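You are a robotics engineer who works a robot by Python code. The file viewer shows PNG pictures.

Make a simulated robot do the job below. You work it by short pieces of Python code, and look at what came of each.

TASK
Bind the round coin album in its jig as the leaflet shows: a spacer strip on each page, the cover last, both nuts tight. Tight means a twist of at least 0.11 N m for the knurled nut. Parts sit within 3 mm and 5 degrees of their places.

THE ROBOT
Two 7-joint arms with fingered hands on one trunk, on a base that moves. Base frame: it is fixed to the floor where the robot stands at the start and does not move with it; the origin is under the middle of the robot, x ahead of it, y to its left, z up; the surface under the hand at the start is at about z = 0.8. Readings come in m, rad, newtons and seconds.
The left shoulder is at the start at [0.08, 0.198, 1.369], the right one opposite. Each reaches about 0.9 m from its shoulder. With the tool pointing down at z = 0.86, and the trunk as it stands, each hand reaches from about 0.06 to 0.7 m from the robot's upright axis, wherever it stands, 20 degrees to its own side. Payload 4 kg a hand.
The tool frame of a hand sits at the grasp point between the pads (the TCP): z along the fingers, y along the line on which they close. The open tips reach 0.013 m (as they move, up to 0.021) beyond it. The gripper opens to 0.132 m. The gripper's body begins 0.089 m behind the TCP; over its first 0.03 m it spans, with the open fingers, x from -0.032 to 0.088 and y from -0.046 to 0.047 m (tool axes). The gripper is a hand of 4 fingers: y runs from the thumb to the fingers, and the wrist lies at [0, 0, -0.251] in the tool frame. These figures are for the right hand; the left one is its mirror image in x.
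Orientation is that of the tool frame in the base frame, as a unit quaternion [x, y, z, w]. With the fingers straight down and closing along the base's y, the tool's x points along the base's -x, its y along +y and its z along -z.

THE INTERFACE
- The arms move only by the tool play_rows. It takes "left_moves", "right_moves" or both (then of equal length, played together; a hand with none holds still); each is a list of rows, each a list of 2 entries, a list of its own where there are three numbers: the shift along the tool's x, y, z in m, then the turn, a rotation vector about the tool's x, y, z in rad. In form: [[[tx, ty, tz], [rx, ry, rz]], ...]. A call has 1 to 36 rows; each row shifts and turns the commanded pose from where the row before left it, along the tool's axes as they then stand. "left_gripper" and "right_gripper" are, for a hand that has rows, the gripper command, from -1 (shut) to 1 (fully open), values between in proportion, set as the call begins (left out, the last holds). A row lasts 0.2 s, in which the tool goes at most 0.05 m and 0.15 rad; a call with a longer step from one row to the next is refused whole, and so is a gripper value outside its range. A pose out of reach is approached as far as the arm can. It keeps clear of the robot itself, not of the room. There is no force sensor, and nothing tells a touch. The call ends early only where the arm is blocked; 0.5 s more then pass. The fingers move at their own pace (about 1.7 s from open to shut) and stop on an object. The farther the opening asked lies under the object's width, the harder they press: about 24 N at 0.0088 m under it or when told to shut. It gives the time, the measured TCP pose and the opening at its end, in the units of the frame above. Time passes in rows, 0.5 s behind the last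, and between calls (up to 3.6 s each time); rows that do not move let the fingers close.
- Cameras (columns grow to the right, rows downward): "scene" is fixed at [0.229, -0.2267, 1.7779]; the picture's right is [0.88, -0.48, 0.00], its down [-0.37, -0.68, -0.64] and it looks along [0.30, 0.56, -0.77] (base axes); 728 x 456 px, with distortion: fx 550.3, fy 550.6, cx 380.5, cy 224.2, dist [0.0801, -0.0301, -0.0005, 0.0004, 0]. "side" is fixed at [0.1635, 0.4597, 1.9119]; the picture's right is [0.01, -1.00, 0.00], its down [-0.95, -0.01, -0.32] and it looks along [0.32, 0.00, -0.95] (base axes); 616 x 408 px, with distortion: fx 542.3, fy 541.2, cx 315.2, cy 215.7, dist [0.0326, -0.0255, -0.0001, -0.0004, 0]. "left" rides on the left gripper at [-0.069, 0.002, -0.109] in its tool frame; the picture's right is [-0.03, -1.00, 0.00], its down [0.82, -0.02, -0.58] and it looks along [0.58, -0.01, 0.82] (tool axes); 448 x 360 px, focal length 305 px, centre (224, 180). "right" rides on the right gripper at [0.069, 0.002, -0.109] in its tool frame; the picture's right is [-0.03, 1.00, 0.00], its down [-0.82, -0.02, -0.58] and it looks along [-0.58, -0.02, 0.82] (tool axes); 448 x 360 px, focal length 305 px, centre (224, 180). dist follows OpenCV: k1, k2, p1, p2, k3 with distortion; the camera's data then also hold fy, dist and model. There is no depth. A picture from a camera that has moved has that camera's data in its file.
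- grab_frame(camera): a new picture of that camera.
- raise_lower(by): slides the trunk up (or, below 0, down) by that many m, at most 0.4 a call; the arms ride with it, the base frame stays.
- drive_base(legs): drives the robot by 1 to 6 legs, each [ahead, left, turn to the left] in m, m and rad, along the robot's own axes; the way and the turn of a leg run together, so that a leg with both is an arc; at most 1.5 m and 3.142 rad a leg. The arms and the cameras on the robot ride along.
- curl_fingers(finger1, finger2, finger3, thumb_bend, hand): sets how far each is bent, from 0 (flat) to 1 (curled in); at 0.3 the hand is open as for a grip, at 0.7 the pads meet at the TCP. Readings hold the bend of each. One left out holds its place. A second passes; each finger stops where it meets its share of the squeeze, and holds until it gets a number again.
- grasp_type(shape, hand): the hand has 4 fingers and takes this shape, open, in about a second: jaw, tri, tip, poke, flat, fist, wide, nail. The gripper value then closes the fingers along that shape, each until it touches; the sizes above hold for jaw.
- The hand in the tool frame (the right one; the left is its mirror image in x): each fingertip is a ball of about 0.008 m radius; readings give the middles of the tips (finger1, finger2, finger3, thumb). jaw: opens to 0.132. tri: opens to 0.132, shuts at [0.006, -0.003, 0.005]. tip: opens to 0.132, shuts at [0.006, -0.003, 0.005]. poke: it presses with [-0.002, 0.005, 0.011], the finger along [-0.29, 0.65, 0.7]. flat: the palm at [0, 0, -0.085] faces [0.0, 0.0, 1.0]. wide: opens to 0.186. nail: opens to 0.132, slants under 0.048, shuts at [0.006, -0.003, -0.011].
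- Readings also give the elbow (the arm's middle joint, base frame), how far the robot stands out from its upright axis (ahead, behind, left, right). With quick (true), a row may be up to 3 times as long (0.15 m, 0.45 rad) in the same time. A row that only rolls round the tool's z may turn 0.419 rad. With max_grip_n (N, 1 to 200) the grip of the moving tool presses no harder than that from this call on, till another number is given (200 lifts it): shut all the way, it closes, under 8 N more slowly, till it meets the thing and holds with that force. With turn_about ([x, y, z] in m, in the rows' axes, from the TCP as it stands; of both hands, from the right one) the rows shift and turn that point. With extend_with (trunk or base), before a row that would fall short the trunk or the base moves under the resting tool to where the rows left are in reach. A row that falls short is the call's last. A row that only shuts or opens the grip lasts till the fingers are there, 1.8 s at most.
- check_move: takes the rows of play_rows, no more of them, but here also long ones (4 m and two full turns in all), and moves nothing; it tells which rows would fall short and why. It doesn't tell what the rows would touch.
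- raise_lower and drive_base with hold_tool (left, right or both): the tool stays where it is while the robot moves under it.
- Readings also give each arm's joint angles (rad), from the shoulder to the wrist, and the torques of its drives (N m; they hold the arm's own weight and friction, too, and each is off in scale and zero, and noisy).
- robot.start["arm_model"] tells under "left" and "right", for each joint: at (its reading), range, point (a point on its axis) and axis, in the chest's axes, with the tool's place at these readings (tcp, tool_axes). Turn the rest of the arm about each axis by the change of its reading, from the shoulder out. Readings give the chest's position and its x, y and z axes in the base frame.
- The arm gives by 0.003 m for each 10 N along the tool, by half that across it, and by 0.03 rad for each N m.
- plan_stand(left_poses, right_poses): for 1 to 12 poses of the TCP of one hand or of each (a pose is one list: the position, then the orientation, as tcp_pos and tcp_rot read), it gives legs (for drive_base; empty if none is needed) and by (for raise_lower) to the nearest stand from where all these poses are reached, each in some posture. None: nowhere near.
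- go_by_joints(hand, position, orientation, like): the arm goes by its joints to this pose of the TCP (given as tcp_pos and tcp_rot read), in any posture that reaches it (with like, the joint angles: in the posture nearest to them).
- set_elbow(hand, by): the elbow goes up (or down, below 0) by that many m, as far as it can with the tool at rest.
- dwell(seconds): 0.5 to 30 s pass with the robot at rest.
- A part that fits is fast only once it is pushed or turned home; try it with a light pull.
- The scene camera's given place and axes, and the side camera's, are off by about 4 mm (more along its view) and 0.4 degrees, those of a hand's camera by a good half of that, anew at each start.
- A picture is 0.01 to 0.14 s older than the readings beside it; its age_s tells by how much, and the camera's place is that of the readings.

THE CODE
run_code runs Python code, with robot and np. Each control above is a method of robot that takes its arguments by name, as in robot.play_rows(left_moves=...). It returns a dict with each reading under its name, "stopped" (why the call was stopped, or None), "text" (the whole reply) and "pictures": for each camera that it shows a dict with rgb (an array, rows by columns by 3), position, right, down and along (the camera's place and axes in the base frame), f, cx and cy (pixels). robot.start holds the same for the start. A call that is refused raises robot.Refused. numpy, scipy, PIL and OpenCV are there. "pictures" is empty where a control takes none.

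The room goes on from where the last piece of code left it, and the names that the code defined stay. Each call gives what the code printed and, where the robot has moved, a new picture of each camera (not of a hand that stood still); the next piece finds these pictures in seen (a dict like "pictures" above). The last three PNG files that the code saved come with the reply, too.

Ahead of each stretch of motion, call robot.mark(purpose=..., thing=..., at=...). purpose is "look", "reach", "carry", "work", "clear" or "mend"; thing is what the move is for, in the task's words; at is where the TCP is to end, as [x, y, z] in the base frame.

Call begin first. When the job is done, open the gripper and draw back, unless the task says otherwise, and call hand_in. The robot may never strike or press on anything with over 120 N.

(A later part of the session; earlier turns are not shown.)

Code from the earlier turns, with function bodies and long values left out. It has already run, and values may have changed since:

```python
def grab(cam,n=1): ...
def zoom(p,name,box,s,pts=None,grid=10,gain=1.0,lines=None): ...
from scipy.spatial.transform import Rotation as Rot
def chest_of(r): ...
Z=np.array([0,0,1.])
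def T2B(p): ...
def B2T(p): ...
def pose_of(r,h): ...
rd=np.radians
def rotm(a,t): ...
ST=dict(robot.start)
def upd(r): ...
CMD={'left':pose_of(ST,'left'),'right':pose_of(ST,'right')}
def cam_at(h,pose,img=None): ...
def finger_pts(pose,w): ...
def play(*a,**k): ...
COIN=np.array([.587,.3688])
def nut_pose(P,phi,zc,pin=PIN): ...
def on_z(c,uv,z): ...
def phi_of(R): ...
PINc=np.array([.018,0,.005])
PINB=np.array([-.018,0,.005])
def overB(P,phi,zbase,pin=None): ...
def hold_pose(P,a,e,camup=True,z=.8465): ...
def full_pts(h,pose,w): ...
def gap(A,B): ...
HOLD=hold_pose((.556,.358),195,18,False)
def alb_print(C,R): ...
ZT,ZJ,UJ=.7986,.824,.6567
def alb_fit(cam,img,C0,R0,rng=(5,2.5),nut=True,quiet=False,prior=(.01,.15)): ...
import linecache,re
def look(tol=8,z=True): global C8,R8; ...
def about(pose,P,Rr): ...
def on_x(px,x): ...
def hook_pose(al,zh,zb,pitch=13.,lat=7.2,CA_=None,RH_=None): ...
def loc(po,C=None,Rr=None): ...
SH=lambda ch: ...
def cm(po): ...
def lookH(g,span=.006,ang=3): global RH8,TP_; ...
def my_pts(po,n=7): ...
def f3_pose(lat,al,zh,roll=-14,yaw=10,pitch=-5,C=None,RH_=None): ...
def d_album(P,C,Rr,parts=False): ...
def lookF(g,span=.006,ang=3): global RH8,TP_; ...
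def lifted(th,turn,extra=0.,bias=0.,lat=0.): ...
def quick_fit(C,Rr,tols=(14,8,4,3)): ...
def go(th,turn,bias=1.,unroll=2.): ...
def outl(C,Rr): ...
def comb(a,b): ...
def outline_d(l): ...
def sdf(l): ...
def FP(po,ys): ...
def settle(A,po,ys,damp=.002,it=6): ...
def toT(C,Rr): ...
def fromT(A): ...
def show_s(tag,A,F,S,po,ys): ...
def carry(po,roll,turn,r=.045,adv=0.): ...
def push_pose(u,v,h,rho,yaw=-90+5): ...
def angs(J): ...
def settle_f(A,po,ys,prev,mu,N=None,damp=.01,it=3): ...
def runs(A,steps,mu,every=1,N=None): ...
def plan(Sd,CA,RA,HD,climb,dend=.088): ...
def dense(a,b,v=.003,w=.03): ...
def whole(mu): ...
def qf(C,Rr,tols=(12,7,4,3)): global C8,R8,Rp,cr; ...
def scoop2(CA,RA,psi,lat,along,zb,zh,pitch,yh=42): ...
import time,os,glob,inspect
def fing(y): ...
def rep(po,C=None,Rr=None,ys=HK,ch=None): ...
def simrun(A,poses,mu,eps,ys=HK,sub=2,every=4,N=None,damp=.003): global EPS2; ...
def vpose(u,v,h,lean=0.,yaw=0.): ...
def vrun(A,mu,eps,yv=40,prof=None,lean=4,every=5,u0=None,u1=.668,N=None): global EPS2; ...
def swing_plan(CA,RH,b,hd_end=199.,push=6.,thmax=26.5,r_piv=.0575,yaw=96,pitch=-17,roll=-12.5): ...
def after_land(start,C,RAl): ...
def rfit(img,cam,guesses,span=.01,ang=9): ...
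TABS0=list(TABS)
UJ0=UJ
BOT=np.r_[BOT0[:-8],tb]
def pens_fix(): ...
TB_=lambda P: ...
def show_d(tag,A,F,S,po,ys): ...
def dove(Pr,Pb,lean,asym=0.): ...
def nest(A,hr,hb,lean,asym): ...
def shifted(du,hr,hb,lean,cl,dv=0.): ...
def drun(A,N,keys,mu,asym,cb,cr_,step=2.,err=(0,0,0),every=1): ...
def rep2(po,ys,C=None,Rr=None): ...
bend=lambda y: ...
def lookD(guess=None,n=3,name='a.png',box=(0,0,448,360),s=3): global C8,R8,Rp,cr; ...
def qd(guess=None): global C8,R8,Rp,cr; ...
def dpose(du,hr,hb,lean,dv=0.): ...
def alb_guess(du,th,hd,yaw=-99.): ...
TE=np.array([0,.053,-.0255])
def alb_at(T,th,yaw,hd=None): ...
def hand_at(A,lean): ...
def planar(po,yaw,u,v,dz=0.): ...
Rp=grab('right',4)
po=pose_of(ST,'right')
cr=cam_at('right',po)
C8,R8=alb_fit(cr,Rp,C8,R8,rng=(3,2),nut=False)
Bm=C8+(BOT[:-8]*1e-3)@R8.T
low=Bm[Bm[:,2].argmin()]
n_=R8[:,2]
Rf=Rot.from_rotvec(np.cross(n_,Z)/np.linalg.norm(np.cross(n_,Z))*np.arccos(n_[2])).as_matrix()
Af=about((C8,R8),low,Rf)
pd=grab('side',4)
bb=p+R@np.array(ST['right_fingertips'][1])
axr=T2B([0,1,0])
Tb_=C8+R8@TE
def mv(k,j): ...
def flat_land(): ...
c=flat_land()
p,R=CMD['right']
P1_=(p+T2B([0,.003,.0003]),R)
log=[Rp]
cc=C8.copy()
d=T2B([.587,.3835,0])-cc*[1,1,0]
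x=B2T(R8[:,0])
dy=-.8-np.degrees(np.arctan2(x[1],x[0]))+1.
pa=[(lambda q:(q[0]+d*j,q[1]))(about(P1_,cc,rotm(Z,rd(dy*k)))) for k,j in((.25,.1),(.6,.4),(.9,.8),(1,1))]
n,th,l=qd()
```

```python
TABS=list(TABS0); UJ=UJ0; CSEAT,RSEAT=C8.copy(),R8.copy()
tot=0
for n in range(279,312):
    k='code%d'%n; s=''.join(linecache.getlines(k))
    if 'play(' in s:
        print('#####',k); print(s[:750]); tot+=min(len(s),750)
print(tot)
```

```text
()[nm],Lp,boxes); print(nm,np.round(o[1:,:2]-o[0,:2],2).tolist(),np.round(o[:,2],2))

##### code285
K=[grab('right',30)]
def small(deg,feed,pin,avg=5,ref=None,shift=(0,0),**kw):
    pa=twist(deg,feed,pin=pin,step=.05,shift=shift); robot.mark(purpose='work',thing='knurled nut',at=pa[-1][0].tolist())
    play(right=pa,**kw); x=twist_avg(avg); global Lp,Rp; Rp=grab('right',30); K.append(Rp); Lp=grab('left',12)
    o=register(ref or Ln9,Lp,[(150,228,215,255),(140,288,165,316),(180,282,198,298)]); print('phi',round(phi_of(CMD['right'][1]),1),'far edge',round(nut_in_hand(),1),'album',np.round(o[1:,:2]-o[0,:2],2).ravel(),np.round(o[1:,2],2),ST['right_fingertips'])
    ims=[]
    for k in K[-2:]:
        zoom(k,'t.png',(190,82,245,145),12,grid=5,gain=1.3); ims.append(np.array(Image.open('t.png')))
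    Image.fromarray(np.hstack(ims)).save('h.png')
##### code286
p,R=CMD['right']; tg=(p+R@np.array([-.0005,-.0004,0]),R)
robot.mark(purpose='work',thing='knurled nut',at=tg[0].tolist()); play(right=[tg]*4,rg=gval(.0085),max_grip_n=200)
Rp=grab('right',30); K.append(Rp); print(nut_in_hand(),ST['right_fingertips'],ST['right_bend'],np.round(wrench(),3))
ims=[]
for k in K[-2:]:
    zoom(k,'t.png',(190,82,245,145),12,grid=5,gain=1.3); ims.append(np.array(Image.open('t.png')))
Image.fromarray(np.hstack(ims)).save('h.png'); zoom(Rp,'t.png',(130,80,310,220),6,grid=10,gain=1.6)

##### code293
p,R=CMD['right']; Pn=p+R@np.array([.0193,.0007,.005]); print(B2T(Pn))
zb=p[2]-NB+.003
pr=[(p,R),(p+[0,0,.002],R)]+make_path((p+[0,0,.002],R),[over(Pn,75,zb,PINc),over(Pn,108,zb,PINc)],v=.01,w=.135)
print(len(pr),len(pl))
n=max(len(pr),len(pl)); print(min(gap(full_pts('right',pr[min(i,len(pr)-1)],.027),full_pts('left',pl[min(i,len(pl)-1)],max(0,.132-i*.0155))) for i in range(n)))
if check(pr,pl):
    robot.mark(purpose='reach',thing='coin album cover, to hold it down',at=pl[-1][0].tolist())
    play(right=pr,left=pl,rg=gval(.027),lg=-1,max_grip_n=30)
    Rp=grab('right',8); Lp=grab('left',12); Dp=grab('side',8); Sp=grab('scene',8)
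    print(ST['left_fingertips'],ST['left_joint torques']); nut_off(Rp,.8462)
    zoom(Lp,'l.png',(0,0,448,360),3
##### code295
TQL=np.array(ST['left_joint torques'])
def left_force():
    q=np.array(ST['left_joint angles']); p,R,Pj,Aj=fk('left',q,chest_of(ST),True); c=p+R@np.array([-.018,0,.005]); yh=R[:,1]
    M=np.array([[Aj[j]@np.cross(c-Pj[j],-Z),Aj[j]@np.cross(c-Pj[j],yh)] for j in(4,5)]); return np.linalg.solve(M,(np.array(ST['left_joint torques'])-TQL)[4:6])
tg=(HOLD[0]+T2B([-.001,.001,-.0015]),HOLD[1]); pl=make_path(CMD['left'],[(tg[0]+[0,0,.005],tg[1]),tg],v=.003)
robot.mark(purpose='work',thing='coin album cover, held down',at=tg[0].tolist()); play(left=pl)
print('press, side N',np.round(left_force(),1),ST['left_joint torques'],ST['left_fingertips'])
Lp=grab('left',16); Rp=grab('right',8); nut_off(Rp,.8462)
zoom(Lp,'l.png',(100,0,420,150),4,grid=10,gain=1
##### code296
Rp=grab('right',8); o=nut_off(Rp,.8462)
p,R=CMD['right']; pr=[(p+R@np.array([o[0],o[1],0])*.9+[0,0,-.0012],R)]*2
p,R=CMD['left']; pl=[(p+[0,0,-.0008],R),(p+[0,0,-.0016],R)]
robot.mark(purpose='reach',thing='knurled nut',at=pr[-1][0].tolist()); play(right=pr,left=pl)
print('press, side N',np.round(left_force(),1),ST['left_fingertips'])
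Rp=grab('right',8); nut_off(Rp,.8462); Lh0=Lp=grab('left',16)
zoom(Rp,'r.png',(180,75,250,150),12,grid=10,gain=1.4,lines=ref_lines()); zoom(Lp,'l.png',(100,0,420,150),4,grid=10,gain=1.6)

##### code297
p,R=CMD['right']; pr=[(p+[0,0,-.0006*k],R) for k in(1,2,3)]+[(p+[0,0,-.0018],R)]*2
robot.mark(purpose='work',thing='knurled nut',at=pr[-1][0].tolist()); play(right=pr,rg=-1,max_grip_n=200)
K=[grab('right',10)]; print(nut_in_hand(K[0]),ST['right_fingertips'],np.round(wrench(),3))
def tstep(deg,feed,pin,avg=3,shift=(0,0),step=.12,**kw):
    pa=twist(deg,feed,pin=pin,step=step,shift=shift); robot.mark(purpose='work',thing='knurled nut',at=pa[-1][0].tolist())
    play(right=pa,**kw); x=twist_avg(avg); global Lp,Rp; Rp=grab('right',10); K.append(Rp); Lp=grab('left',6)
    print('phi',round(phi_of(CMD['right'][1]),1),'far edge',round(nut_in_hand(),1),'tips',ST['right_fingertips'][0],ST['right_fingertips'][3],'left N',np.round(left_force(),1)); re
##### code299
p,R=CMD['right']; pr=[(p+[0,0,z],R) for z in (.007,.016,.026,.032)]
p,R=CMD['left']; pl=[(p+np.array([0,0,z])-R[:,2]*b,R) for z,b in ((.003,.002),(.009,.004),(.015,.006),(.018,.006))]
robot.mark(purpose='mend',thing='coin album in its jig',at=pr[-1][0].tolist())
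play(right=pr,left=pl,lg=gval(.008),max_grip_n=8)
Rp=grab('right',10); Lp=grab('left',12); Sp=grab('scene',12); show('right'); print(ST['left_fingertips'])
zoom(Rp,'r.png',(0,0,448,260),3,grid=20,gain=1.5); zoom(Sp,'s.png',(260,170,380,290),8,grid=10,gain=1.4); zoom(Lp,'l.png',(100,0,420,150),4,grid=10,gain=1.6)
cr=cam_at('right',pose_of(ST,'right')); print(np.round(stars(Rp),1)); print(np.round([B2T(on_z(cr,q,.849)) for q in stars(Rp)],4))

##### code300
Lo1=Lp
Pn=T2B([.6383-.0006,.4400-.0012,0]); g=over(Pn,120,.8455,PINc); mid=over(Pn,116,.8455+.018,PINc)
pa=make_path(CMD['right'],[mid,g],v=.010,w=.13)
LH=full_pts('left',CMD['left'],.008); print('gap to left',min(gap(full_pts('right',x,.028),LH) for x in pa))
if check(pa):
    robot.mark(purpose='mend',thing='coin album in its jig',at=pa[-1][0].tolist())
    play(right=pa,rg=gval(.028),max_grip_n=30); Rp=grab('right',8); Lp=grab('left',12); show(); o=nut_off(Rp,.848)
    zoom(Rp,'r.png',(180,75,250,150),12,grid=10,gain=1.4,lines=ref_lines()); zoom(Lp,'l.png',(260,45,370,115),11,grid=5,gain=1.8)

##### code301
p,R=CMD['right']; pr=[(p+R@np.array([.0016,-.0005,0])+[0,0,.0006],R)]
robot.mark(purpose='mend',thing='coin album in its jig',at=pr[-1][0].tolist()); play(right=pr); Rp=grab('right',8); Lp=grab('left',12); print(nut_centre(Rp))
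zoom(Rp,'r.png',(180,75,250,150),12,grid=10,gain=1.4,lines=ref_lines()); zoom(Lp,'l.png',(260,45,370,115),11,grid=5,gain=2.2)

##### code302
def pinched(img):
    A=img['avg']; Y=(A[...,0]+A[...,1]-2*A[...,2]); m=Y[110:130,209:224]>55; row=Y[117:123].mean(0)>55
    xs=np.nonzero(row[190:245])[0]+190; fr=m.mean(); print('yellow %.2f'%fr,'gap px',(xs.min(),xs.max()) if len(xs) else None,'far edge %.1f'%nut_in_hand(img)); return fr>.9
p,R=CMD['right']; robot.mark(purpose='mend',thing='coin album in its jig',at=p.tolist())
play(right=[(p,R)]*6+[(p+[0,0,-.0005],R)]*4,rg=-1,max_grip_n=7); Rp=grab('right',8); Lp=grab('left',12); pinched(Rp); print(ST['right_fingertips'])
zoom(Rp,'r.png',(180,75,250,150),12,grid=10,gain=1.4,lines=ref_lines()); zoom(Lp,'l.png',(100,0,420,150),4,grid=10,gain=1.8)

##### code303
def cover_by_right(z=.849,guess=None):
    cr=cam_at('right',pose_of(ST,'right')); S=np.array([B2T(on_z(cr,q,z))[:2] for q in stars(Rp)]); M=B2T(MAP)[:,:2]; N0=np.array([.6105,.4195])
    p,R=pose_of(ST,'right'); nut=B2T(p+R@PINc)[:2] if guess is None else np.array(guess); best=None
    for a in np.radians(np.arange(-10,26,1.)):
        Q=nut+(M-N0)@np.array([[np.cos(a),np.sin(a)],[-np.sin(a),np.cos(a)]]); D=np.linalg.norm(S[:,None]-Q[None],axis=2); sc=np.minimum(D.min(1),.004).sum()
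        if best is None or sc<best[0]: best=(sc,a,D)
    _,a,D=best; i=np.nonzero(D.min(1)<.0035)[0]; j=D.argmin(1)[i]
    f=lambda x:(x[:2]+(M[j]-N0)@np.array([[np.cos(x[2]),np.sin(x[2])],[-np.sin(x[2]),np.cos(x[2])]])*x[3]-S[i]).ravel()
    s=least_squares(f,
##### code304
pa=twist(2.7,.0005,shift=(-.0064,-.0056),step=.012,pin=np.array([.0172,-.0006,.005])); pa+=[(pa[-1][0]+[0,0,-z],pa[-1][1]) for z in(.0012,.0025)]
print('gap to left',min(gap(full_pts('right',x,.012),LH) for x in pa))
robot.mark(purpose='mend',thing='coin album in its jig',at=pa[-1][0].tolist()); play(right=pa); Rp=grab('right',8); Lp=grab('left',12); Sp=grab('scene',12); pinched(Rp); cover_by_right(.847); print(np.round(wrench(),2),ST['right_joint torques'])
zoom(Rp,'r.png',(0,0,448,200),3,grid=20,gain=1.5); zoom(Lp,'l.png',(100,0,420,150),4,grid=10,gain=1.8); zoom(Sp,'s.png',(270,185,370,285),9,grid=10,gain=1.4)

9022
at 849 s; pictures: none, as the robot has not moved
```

```python
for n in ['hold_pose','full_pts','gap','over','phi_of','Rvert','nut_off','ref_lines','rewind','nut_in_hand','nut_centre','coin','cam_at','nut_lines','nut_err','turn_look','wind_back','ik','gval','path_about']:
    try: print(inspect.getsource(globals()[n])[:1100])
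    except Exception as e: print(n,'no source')
print('HOLD',np.round(B2T(HOLD[0]),4),np.round(B2T(HOLD[1].T),2))
```

```text
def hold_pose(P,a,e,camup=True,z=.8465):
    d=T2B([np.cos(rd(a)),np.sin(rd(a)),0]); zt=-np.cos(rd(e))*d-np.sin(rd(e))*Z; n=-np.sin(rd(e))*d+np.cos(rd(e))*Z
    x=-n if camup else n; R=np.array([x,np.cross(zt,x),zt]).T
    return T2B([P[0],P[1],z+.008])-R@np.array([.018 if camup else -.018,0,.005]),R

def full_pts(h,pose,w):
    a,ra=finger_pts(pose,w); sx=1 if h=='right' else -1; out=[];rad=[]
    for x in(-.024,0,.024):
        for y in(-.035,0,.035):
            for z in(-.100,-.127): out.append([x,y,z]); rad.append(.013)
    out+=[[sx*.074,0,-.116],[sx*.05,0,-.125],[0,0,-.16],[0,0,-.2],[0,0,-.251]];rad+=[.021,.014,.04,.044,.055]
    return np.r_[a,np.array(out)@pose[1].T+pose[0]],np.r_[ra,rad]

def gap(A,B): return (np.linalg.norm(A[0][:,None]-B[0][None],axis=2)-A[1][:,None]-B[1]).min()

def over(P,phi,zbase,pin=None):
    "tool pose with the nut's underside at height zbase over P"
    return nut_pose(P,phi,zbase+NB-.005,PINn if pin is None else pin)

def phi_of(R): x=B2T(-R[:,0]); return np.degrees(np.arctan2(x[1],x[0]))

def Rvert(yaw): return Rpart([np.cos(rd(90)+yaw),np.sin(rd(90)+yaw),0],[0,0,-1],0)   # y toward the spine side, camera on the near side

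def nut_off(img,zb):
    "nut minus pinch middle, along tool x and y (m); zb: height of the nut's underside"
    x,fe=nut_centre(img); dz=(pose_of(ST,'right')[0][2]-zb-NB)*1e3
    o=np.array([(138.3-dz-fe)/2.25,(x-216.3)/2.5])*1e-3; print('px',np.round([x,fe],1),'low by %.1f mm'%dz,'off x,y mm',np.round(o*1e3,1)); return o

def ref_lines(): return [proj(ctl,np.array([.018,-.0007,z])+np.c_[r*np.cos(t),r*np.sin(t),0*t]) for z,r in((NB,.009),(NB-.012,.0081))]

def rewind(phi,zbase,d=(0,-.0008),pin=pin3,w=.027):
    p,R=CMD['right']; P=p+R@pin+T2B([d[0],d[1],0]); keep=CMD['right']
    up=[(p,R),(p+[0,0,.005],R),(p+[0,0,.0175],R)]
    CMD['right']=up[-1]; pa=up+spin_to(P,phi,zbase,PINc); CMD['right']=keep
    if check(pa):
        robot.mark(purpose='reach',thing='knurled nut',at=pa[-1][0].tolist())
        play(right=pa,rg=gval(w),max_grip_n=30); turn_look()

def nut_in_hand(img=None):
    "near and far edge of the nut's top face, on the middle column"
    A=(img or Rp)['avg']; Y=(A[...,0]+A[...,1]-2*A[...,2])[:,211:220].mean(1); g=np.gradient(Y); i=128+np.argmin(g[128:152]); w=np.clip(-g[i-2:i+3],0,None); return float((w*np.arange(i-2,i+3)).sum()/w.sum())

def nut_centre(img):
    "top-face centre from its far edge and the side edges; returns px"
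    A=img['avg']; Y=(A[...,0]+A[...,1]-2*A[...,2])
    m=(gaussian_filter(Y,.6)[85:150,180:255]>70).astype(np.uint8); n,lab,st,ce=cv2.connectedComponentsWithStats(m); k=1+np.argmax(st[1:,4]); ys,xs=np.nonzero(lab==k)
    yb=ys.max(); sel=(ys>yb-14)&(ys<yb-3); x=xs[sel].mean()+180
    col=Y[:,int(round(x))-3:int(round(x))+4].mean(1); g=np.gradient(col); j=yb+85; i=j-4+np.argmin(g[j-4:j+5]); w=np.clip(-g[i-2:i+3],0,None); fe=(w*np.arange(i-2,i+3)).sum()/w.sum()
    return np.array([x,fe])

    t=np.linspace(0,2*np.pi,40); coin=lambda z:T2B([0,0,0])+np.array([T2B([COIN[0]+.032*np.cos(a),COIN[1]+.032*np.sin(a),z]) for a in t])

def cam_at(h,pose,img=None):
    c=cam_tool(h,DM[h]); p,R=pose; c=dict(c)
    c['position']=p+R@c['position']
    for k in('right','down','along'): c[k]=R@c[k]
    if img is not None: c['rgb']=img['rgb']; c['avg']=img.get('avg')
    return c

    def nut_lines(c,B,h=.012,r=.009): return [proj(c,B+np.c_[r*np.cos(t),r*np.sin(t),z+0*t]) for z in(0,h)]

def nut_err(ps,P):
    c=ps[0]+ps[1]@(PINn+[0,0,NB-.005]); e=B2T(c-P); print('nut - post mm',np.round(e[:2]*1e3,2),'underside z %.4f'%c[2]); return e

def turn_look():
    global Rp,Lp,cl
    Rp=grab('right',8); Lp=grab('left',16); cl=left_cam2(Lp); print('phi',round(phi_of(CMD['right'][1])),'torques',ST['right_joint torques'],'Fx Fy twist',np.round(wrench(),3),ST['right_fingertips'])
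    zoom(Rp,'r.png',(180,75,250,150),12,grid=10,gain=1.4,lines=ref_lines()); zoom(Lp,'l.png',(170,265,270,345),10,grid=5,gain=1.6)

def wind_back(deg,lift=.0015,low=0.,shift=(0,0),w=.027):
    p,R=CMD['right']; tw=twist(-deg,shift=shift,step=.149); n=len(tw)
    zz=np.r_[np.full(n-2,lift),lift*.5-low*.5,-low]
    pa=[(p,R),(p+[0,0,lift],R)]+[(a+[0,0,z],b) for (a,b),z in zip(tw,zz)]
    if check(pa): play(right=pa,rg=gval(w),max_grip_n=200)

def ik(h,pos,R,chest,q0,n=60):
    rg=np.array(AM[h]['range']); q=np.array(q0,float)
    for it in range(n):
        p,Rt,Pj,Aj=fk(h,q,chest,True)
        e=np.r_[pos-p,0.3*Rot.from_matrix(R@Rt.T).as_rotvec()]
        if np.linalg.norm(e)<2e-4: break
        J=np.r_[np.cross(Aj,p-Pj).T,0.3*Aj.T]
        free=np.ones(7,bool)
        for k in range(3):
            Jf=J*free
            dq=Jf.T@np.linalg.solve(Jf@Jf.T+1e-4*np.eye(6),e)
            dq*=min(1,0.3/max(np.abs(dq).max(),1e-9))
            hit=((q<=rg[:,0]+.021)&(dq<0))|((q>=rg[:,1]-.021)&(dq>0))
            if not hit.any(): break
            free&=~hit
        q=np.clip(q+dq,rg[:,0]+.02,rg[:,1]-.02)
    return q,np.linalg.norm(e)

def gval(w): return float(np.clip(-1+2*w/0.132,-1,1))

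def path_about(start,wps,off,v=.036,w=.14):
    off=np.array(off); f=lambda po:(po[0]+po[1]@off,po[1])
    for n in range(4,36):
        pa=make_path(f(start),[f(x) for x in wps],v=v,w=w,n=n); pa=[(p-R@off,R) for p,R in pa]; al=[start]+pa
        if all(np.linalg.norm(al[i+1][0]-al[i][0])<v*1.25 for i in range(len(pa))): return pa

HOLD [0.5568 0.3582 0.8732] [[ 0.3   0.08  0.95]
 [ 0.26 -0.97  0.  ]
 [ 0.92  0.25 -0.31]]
at 849 s; pictures: none, as the robot has not moved
```

```python
tot=0
for n in range(214,262):
    k='code%d'%n; s=''.join(linecache.getlines(k))
    if 'play(' in s or 'turn_look(' in s:
        s=re.sub(r'zoom\([^\n]*','',s); print('#####',k); print(s[:520]); tot+=min(len(s),520)
    if tot>14500: break
```

```text
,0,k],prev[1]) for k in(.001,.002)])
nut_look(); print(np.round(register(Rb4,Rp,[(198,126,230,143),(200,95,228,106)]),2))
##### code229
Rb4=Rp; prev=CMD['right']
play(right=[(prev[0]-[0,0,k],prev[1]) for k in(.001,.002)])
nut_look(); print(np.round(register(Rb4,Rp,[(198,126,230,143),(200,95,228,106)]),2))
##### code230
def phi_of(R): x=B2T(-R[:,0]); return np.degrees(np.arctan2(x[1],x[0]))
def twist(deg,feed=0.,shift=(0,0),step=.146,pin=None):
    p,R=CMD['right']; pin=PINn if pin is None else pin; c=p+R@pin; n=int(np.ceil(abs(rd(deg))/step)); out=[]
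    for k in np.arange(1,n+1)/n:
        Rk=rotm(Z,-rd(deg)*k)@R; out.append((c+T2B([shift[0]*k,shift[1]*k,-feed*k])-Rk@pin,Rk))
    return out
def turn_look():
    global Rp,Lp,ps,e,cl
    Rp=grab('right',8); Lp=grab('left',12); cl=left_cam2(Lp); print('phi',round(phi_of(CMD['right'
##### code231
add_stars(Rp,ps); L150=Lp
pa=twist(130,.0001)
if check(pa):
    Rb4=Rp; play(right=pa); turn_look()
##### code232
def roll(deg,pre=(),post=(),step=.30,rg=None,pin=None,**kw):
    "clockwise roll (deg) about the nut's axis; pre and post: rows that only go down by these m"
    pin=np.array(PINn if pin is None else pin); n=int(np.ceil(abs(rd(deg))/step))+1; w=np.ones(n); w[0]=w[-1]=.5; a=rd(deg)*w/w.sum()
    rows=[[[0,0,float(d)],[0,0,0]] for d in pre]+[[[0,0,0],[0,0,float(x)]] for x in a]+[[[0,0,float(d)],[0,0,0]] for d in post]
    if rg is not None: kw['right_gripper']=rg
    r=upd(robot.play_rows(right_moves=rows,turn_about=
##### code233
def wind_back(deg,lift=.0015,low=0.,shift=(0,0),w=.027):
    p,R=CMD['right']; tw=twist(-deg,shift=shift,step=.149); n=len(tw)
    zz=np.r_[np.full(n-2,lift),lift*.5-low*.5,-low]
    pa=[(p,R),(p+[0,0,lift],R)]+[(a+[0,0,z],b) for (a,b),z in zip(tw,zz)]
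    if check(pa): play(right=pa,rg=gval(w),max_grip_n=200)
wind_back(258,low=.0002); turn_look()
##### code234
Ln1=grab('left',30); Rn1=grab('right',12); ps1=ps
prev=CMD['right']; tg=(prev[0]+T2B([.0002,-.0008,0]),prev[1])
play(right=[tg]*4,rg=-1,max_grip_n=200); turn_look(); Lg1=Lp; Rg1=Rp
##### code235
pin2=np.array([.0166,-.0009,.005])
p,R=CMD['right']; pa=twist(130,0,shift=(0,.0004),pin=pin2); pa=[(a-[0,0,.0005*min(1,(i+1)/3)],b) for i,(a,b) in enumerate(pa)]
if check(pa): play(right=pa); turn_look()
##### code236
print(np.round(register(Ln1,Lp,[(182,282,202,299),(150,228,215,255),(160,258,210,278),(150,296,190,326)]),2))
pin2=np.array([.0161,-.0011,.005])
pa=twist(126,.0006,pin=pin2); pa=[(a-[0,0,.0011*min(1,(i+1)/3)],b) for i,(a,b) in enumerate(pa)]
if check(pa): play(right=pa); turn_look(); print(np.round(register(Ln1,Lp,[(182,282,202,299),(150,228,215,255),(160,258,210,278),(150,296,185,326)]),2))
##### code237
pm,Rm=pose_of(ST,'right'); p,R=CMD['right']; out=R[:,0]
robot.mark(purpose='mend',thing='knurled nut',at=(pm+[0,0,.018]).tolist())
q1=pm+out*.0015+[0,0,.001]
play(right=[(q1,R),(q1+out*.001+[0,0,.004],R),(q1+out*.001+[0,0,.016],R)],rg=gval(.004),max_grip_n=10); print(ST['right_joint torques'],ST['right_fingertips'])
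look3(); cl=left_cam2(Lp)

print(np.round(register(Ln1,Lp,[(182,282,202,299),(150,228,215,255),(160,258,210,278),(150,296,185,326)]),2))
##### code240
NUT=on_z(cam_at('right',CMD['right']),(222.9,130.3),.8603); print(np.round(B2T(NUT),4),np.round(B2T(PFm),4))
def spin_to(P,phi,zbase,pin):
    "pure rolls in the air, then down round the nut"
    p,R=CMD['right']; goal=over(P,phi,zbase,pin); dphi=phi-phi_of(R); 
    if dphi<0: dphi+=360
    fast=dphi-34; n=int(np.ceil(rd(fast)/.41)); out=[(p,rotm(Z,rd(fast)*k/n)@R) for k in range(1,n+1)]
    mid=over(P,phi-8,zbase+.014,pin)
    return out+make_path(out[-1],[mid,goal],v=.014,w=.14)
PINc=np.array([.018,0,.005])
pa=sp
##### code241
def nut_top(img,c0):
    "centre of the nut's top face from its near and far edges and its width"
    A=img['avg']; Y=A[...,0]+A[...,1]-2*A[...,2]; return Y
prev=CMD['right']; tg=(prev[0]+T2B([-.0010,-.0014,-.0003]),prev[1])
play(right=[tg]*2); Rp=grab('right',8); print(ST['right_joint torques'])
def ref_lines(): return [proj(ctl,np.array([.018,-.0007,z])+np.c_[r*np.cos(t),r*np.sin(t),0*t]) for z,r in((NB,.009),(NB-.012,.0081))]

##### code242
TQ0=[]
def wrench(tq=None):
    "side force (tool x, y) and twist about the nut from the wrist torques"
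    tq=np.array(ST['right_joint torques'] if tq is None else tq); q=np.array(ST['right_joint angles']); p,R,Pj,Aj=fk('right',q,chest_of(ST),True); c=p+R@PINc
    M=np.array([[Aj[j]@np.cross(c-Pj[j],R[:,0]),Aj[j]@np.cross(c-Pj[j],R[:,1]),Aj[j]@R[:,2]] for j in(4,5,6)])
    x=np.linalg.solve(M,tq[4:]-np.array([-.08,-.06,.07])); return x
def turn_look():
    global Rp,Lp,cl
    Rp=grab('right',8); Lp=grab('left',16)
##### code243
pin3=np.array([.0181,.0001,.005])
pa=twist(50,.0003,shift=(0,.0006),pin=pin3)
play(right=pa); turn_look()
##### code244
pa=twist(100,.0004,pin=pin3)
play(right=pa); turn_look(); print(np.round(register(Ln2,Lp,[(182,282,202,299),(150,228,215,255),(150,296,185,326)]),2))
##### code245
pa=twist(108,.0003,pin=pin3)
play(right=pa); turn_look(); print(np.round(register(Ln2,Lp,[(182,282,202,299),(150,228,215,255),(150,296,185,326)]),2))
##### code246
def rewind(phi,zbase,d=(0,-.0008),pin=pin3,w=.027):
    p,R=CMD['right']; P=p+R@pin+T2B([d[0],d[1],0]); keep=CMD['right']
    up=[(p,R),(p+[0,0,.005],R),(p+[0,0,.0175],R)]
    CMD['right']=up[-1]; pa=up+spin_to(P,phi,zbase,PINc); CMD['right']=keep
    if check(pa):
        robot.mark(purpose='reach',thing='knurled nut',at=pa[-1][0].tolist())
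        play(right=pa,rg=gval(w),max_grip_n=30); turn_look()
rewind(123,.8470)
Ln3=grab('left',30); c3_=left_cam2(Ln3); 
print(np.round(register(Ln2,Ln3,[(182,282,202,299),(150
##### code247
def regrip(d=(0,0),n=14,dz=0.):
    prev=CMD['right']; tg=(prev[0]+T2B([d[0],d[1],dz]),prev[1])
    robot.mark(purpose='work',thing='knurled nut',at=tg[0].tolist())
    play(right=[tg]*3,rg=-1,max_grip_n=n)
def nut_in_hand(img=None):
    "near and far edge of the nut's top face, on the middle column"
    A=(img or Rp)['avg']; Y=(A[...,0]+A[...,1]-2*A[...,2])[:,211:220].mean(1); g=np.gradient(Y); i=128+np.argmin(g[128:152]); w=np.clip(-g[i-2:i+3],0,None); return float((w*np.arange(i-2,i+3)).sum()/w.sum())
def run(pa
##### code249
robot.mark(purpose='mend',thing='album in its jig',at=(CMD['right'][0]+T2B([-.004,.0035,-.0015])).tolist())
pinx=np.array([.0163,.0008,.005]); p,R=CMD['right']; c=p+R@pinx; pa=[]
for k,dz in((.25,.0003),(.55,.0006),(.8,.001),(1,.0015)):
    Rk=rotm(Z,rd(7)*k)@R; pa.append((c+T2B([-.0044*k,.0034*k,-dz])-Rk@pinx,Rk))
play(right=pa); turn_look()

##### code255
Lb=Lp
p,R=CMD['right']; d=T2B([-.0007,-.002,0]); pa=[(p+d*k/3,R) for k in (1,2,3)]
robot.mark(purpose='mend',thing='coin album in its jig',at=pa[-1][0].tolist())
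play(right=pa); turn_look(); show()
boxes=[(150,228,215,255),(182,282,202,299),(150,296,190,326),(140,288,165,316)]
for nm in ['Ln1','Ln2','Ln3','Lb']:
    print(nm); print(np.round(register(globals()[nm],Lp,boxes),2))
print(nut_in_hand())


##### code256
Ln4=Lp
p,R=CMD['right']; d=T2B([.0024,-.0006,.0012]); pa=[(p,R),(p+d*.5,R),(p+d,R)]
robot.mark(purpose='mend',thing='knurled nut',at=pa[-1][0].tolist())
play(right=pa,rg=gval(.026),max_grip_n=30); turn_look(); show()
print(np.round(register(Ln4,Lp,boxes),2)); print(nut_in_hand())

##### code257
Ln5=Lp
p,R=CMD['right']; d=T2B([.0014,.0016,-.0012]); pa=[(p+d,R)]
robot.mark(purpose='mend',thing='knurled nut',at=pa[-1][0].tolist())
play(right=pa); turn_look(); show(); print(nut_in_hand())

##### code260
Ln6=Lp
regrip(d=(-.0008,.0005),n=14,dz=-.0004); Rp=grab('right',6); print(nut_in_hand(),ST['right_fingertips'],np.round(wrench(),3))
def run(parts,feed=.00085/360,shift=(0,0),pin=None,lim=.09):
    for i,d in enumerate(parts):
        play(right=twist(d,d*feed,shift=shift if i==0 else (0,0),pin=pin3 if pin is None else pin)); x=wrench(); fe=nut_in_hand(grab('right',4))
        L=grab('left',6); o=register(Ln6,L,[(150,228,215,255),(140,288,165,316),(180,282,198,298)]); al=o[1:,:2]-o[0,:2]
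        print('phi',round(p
at 849 s; pictures: none, as the robot has not moved
```

```python
tot=0
for n in list(range(218,229))+list(range(260,292)):
    k='code%d'%n; s=''.join(linecache.getlines(k))
    if 'play(' in s or re.search(r'^(run|small|firm|rewind|regrip|next_stroke|tstep)\(',s,re.M):
        s=re.sub(r'zoom\([^\n]*','',s); s=re.sub(r'robot.mark\([^\n;]*\)','',s); print('##',k); print(s[:430].strip()); tot+=min(len(s),430)
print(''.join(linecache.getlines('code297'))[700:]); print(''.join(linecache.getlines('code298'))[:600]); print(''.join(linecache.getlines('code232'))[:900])
```

```text
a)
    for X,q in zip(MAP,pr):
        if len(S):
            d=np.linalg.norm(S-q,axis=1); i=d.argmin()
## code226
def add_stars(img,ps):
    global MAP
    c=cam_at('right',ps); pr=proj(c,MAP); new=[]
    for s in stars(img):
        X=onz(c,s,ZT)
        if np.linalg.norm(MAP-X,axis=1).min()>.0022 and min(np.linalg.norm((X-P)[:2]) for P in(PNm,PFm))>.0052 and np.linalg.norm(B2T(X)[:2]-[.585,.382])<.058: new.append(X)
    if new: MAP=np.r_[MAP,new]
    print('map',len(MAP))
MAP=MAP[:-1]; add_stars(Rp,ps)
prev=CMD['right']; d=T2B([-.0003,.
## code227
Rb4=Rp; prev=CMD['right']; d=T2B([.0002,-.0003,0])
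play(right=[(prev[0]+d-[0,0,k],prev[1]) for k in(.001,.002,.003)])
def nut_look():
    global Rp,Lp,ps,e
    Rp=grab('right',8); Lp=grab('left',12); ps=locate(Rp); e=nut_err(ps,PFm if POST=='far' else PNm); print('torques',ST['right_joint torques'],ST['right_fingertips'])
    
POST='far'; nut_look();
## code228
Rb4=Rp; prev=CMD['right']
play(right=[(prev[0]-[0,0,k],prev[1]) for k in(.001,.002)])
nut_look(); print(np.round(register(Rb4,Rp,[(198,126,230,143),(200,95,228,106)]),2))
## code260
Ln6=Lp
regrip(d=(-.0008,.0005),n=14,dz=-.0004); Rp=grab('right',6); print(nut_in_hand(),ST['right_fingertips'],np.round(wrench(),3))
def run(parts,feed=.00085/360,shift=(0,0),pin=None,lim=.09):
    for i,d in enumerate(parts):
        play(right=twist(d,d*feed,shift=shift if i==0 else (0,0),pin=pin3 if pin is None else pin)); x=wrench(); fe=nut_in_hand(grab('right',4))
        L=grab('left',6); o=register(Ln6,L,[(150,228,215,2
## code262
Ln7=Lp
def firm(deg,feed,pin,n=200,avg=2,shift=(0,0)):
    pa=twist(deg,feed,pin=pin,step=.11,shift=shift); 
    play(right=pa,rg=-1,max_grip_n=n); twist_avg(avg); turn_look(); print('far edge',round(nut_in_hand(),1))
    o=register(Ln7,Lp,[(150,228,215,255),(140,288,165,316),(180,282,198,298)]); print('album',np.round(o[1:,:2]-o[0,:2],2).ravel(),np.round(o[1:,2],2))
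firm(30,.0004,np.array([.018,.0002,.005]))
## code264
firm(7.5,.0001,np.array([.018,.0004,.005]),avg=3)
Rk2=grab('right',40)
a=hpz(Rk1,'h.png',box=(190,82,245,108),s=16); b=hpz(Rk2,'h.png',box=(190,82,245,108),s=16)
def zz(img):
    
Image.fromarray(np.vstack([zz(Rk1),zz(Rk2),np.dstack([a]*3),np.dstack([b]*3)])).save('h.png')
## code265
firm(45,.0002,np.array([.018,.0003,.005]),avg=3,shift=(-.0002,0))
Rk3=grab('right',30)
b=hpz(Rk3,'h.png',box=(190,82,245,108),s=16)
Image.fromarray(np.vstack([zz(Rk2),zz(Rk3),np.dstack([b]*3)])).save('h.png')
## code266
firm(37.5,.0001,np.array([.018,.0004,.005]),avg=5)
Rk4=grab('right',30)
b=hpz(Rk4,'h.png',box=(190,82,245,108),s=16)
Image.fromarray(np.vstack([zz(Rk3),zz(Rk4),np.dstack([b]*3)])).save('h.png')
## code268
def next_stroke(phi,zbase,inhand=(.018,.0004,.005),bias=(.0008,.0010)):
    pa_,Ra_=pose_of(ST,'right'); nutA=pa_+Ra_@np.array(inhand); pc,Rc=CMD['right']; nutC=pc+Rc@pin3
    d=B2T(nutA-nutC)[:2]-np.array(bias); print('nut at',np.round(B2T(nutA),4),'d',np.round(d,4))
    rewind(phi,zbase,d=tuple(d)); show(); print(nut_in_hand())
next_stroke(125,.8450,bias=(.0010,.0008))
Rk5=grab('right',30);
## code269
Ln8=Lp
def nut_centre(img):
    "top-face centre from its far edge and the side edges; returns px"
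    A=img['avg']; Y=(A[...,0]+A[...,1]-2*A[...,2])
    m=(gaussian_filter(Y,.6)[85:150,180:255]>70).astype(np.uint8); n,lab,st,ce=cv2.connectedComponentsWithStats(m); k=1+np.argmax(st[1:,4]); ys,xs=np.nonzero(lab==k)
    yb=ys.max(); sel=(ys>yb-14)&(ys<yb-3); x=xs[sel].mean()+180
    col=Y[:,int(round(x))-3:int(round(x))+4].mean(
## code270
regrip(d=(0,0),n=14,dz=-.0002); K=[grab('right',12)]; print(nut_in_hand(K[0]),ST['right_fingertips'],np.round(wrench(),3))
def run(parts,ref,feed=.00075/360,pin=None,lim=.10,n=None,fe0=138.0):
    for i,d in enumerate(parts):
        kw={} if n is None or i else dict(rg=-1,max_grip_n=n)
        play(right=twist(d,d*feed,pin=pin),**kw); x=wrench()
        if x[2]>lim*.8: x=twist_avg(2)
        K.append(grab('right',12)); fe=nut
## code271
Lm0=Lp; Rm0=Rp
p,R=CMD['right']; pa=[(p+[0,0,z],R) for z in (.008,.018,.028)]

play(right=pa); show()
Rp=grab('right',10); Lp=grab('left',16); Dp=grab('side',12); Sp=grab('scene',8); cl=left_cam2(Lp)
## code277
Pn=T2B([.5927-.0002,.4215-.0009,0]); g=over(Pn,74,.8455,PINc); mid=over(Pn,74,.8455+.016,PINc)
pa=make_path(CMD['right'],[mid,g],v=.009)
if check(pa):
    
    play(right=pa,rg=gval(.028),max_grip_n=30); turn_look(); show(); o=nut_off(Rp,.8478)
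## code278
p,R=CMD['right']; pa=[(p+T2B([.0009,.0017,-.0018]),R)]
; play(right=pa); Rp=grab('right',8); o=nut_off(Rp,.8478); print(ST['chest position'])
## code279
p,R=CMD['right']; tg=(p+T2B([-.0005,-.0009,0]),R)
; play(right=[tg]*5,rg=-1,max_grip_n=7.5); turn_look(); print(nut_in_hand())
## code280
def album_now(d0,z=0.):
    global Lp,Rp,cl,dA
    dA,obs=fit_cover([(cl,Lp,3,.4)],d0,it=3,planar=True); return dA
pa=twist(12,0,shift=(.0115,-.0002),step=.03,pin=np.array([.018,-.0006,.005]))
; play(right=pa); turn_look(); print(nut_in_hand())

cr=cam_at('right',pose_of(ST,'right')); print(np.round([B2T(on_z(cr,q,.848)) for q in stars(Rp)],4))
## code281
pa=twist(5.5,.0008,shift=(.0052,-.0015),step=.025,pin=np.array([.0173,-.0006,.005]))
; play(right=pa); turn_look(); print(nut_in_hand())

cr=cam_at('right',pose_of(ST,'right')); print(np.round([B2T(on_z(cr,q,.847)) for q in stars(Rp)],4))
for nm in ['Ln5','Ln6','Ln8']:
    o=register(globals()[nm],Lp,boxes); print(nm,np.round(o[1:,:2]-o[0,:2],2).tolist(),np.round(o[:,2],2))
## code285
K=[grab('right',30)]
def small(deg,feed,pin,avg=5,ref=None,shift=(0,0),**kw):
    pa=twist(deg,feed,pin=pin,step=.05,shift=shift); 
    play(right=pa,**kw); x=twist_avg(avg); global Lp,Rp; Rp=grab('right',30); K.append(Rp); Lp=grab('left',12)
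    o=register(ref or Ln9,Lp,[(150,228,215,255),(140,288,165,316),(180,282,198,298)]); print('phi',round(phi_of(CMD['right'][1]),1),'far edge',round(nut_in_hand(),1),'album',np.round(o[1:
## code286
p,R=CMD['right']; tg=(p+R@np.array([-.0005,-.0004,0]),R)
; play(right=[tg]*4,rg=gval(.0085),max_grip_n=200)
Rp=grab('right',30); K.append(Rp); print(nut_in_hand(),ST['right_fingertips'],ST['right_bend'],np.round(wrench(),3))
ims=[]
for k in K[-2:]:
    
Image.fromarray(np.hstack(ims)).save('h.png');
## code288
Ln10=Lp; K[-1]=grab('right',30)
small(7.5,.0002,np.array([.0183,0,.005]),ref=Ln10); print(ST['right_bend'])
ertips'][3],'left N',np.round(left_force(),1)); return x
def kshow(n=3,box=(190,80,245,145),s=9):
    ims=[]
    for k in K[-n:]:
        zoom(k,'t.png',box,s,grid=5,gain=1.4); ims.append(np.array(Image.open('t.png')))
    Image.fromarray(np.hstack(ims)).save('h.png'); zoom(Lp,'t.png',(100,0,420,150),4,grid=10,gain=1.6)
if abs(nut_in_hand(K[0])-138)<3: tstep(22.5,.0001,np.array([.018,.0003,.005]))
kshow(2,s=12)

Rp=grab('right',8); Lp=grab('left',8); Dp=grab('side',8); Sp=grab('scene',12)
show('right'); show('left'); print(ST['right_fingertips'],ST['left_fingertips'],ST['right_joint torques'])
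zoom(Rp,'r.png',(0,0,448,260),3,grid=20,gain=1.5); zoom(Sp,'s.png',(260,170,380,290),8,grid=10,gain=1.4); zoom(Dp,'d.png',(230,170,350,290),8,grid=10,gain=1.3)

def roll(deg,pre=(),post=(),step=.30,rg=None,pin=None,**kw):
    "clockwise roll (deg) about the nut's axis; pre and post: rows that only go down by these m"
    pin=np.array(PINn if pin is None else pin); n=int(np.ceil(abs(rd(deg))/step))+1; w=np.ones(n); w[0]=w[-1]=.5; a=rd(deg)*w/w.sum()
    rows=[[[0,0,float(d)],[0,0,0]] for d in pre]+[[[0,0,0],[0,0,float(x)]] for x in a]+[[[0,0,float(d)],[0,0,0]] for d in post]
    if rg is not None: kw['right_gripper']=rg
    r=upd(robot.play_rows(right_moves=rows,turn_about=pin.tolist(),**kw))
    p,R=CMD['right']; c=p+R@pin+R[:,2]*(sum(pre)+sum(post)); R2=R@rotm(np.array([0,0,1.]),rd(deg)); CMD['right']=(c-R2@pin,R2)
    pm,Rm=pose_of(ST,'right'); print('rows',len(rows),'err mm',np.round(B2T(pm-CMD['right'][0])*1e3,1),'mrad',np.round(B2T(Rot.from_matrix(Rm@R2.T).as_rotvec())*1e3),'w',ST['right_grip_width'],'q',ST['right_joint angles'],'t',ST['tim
at 849 s; pictures: none, as the robot has not moved
```

```python
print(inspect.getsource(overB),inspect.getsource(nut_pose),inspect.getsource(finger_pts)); print('COIN',COIN)
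PN=T2B([.5655,.4225,0]); PF=T2B([.6092,.4220,0]); ZC=.847
def nutpose(P,phi,h,pin):
    "vertical hand, the pinch pin at height h over the cover above P; tool -x toward heading phi"
    x=-T2B([np.cos(rd(phi)),np.sin(rd(phi)),0]); R=np.array([x,np.cross(-Z,x),-Z]).T; return np.r_[P[:2],ZC+h]-R@pin,R
print(phi_of(nutpose(PN,60,.009,PINB)[1]),phi_of(CMD['right'][1]))
ch=chest_of(ST); qR=np.array(ST['right_joint angles']); qL=np.array(ST['left_joint angles']); print(qL)
PH=np.arange(-175,176,5); RP={}
for nm,P,other in(('near',PN,PF),('far',PF,PN)):
    for pn,pin in(('A',PINc),('B',PINB)):
        L=[]
        for ph in PH:
            po=nutpose(P,ph,.009,pin); a1,r1=full_pts('right',po,.028); a2,r2=full_pts('right',po,0.); a,r=np.r_[a1,a2],np.r_[r1,r2]
            g=(comb(np.linalg.norm((a-other)[:,:2],axis=1)-.0092,a[:,2]-ZC-.012)-r).min(); L.append((a,r,g))
        RP[nm,pn]=L
def best_run(ok):
    b=(0,0,0); i=0
    while i<len(ok):
        if ok[i]:
            j=i
            while j+1<len(ok) and ok[j+1]: j+=1
            b=max(b,(PH[j]-PH[i],PH[i],PH[j])); i=j
        i+=1
    return tuple(int(x) for x in b)
res=[]
for lx,ly in((-30,-22),(-22,-28),(-12,-32),(-25,-35),(0,-30)):
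    for a_ in(180,195):
        for e_ in(18,30):
            H=hold_pose((.5865+lx*1e-3,.381+ly*1e-3),a_,e_,True,ZC); LH=full_pts('left',H,0.)
            print((lx,ly,a_,e_),[(k,best_run([g>.002 and gap((a,r),LH)>.006 for a,r,g in L])) for k,L in RP.items()])
```

```text
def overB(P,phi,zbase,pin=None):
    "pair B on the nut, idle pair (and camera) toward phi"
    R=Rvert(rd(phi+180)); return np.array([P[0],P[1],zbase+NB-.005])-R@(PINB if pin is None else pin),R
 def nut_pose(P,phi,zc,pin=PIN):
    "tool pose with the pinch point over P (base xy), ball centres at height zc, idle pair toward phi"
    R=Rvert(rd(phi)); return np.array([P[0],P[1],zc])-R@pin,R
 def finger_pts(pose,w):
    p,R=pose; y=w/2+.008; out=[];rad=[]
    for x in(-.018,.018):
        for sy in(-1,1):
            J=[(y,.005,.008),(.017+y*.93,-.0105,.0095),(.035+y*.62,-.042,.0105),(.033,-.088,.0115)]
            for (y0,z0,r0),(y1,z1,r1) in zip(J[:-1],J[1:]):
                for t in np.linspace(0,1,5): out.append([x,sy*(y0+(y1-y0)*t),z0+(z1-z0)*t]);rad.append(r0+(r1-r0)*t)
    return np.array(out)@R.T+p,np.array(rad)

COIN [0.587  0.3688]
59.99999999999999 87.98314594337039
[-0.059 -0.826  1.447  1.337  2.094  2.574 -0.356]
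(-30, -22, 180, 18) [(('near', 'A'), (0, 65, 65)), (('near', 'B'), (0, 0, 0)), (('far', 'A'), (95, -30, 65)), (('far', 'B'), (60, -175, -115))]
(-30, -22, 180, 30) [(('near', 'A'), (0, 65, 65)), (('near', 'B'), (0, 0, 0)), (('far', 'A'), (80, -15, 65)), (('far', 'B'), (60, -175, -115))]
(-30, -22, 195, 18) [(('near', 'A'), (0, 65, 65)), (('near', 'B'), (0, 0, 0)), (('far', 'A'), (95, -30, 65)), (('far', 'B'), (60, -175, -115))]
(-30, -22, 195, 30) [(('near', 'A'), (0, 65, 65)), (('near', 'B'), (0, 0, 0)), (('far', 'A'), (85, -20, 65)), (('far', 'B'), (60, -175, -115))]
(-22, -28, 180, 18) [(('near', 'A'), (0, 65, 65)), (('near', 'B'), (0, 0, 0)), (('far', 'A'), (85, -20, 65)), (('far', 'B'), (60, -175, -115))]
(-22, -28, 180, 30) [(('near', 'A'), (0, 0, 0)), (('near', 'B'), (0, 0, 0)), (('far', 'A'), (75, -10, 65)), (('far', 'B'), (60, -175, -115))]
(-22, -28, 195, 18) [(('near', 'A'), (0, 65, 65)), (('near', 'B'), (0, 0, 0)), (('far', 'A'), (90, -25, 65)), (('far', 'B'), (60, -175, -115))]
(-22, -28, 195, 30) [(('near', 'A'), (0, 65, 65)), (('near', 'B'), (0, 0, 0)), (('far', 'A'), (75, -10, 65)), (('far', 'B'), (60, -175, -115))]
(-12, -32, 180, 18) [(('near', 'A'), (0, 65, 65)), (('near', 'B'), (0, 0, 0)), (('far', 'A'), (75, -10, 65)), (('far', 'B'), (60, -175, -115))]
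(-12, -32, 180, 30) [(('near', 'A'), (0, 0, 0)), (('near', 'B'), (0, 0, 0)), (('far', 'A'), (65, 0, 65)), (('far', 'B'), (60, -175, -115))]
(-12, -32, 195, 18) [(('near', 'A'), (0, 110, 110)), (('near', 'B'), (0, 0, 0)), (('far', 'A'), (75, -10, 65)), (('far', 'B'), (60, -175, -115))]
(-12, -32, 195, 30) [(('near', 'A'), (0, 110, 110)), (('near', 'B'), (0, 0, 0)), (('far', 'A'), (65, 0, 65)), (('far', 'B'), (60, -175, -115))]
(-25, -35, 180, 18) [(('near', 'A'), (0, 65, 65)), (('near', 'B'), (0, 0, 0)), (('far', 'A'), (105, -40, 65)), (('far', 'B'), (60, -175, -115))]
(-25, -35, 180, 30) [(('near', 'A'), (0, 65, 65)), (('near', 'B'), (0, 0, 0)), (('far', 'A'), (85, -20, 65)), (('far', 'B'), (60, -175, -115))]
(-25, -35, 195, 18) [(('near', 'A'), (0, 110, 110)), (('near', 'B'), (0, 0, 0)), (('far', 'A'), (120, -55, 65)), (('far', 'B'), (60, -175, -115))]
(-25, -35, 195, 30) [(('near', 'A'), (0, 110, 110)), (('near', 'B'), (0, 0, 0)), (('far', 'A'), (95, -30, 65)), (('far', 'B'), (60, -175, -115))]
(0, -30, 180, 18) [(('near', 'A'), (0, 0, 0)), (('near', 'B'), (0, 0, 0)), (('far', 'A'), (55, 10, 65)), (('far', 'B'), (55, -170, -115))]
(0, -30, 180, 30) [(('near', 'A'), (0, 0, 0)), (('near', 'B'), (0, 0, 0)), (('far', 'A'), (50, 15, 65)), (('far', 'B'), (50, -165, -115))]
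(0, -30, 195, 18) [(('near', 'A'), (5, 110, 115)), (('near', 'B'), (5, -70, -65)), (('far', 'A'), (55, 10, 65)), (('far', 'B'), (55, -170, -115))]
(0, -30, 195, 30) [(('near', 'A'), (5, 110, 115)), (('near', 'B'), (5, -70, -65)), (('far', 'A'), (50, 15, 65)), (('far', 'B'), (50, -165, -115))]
at 849 s; pictures: none, as the robot has not moved
```

```python
def who(A,B):
    D=np.linalg.norm(A[0][:,None]-B[0][None],axis=2)-A[1][:,None]-B[1]; i,j=np.unravel_index(D.argmin(),D.shape); return D.min(),i,j
c0=T2B([.5865,.381,ZC])
for cfg in((-25,-35,195,18),):
    H=hold_pose((.5865+cfg[0]*1e-3,.381+cfg[1]*1e-3),cfg[2],cfg[3],True,ZC); LH=full_pts('left',H,0.)
    for key in(('near','A'),('near','B')):
        print(key)
        for ph,(a,r,g) in list(zip(PH,RP[key]))[::3]:
            d,i,j=who((a,r),LH); print(ph,'nut %.0f left %.0f'%(g*1e3,d*1e3),np.round(B2T(a[i]-c0)*1e3).astype(int),np.round(B2T(LH[0][j]-c0)*1e3).astype(int),j)
```

```text
('near', 'A')
-175 nut 26 left -16 [-53 -10  56] [-51  -9  52] 22
-160 nut 23 left -15 [-39 -14  48] [-35 -12  47] 19
-145 nut 18 left -15 [-24 -17  48] [-26 -18  45] 17
-130 nut 11 left -6 [-11 -14  40] [-16 -24  42] 15
-115 nut 4 left 4 [-7 -5 40] [-21 -21  43] 16
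-100 nut -1 left -3 [-67  13  56] [-68  -5  57] 24
-85 nut -2 left -14 [-66   1  56] [-68  -5  57] 24
-70 nut 2 left -16 [-52  -8  48] [-51  -9  52] 22
-55 nut -3 left -16 [-38 -14  48] [-35 -12  47] 19
-40 nut -11 left -14 [-23 -17  48] [-26 -18  45] 17
-25 nut -11 left -10 [-42  -3  56] [-43 -11  49] 21
-10 nut -10 left -9 [-29  -4  48] [-35 -12  47] 19
5 nut -9 left -2 [-17  -4  48] [-26 -18  45] 17
20 nut -9 left 7 [-5 -2 48] [-21 -21  43] 16
35 nut -11 left 18 [ 5  4 48] [-16 -24  42] 15
50 nut -6 left 30 [14 12 48] [-16 -24  42] 15
65 nut 4 left 38 [-45  -9 130] [-109  -57  133] 78
80 nut -1 left 33 [-60  48  56] [-68  -5  57] 24
95 nut -2 left 21 [-69  37  56] [-68  -5  57] 24
110 nut 2 left 9 [-67  25  56] [-68  -5  57] 24
125 nut 9 left -1 [-61  14  56] [-68  -5  57] 24
140 nut 16 left -7 [-52   4  56] [-60  -7  54] 23
155 nut 22 left -10 [-42  -3  56] [-43 -11  49] 21
170 nut 26 left -15 [-65   0  56] [-68  -5  57] 24
('near', 'B')
-175 nut -9 left -2 [-17  -4  48] [-26 -18  45] 17
-160 nut -9 left 7 [-5 -2 48] [-21 -21  43] 16
-145 nut -11 left 18 [ 5  4 48] [-16 -24  42] 15
-130 nut -6 left 30 [14 12 48] [-16 -24  42] 15
-115 nut 4 left 39 [ 8 28 40] [-26 -18  45] 17
-100 nut -1 left 33 [-60  48  56] [-68  -5  57] 24
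-85 nut -2 left 21 [-69  37  56] [-68  -5  57] 24
-70 nut 2 left 9 [-67  25  56] [-68  -5  57] 24
-55 nut 9 left -1 [-61  14  56] [-68  -5  57] 24
-40 nut 16 left -7 [-52   4  56] [-60  -7  54] 23
-25 nut 22 left -10 [-42  -3  56] [-43 -11  49] 21
-10 nut 26 left -15 [-65   0  56] [-68  -5  57] 24
5 nut 26 left -16 [-53 -10  56] [-51  -9  52] 22
20 nut 23 left -15 [-39 -14  48] [-35 -12  47] 19
35 nut 18 left -15 [-24 -17  48] [-26 -18  45] 17
50 nut 11 left -6 [-11 -14  40] [-16 -24  42] 15
65 nut 4 left 4 [-7 -5 40] [-21 -21  43] 16
80 nut -1 left -3 [-67  13  56] [-68  -5  57] 24
95 nut -2 left -14 [-66   1  56] [-68  -5  57] 24
110 nut 2 left -16 [-52  -8  48] [-51  -9  52] 22
125 nut -3 left -16 [-38 -14  48] [-35 -12  47] 19
140 nut -11 left -14 [-23 -17  48] [-26 -18  45] 17
155 nut -11 left -10 [-42  -3  56] [-43 -11  49] 21
170 nut -10 left -9 [-29  -4  48] [-35 -12  47] 19
at 849 s; pictures: none, as the robot has not moved
```

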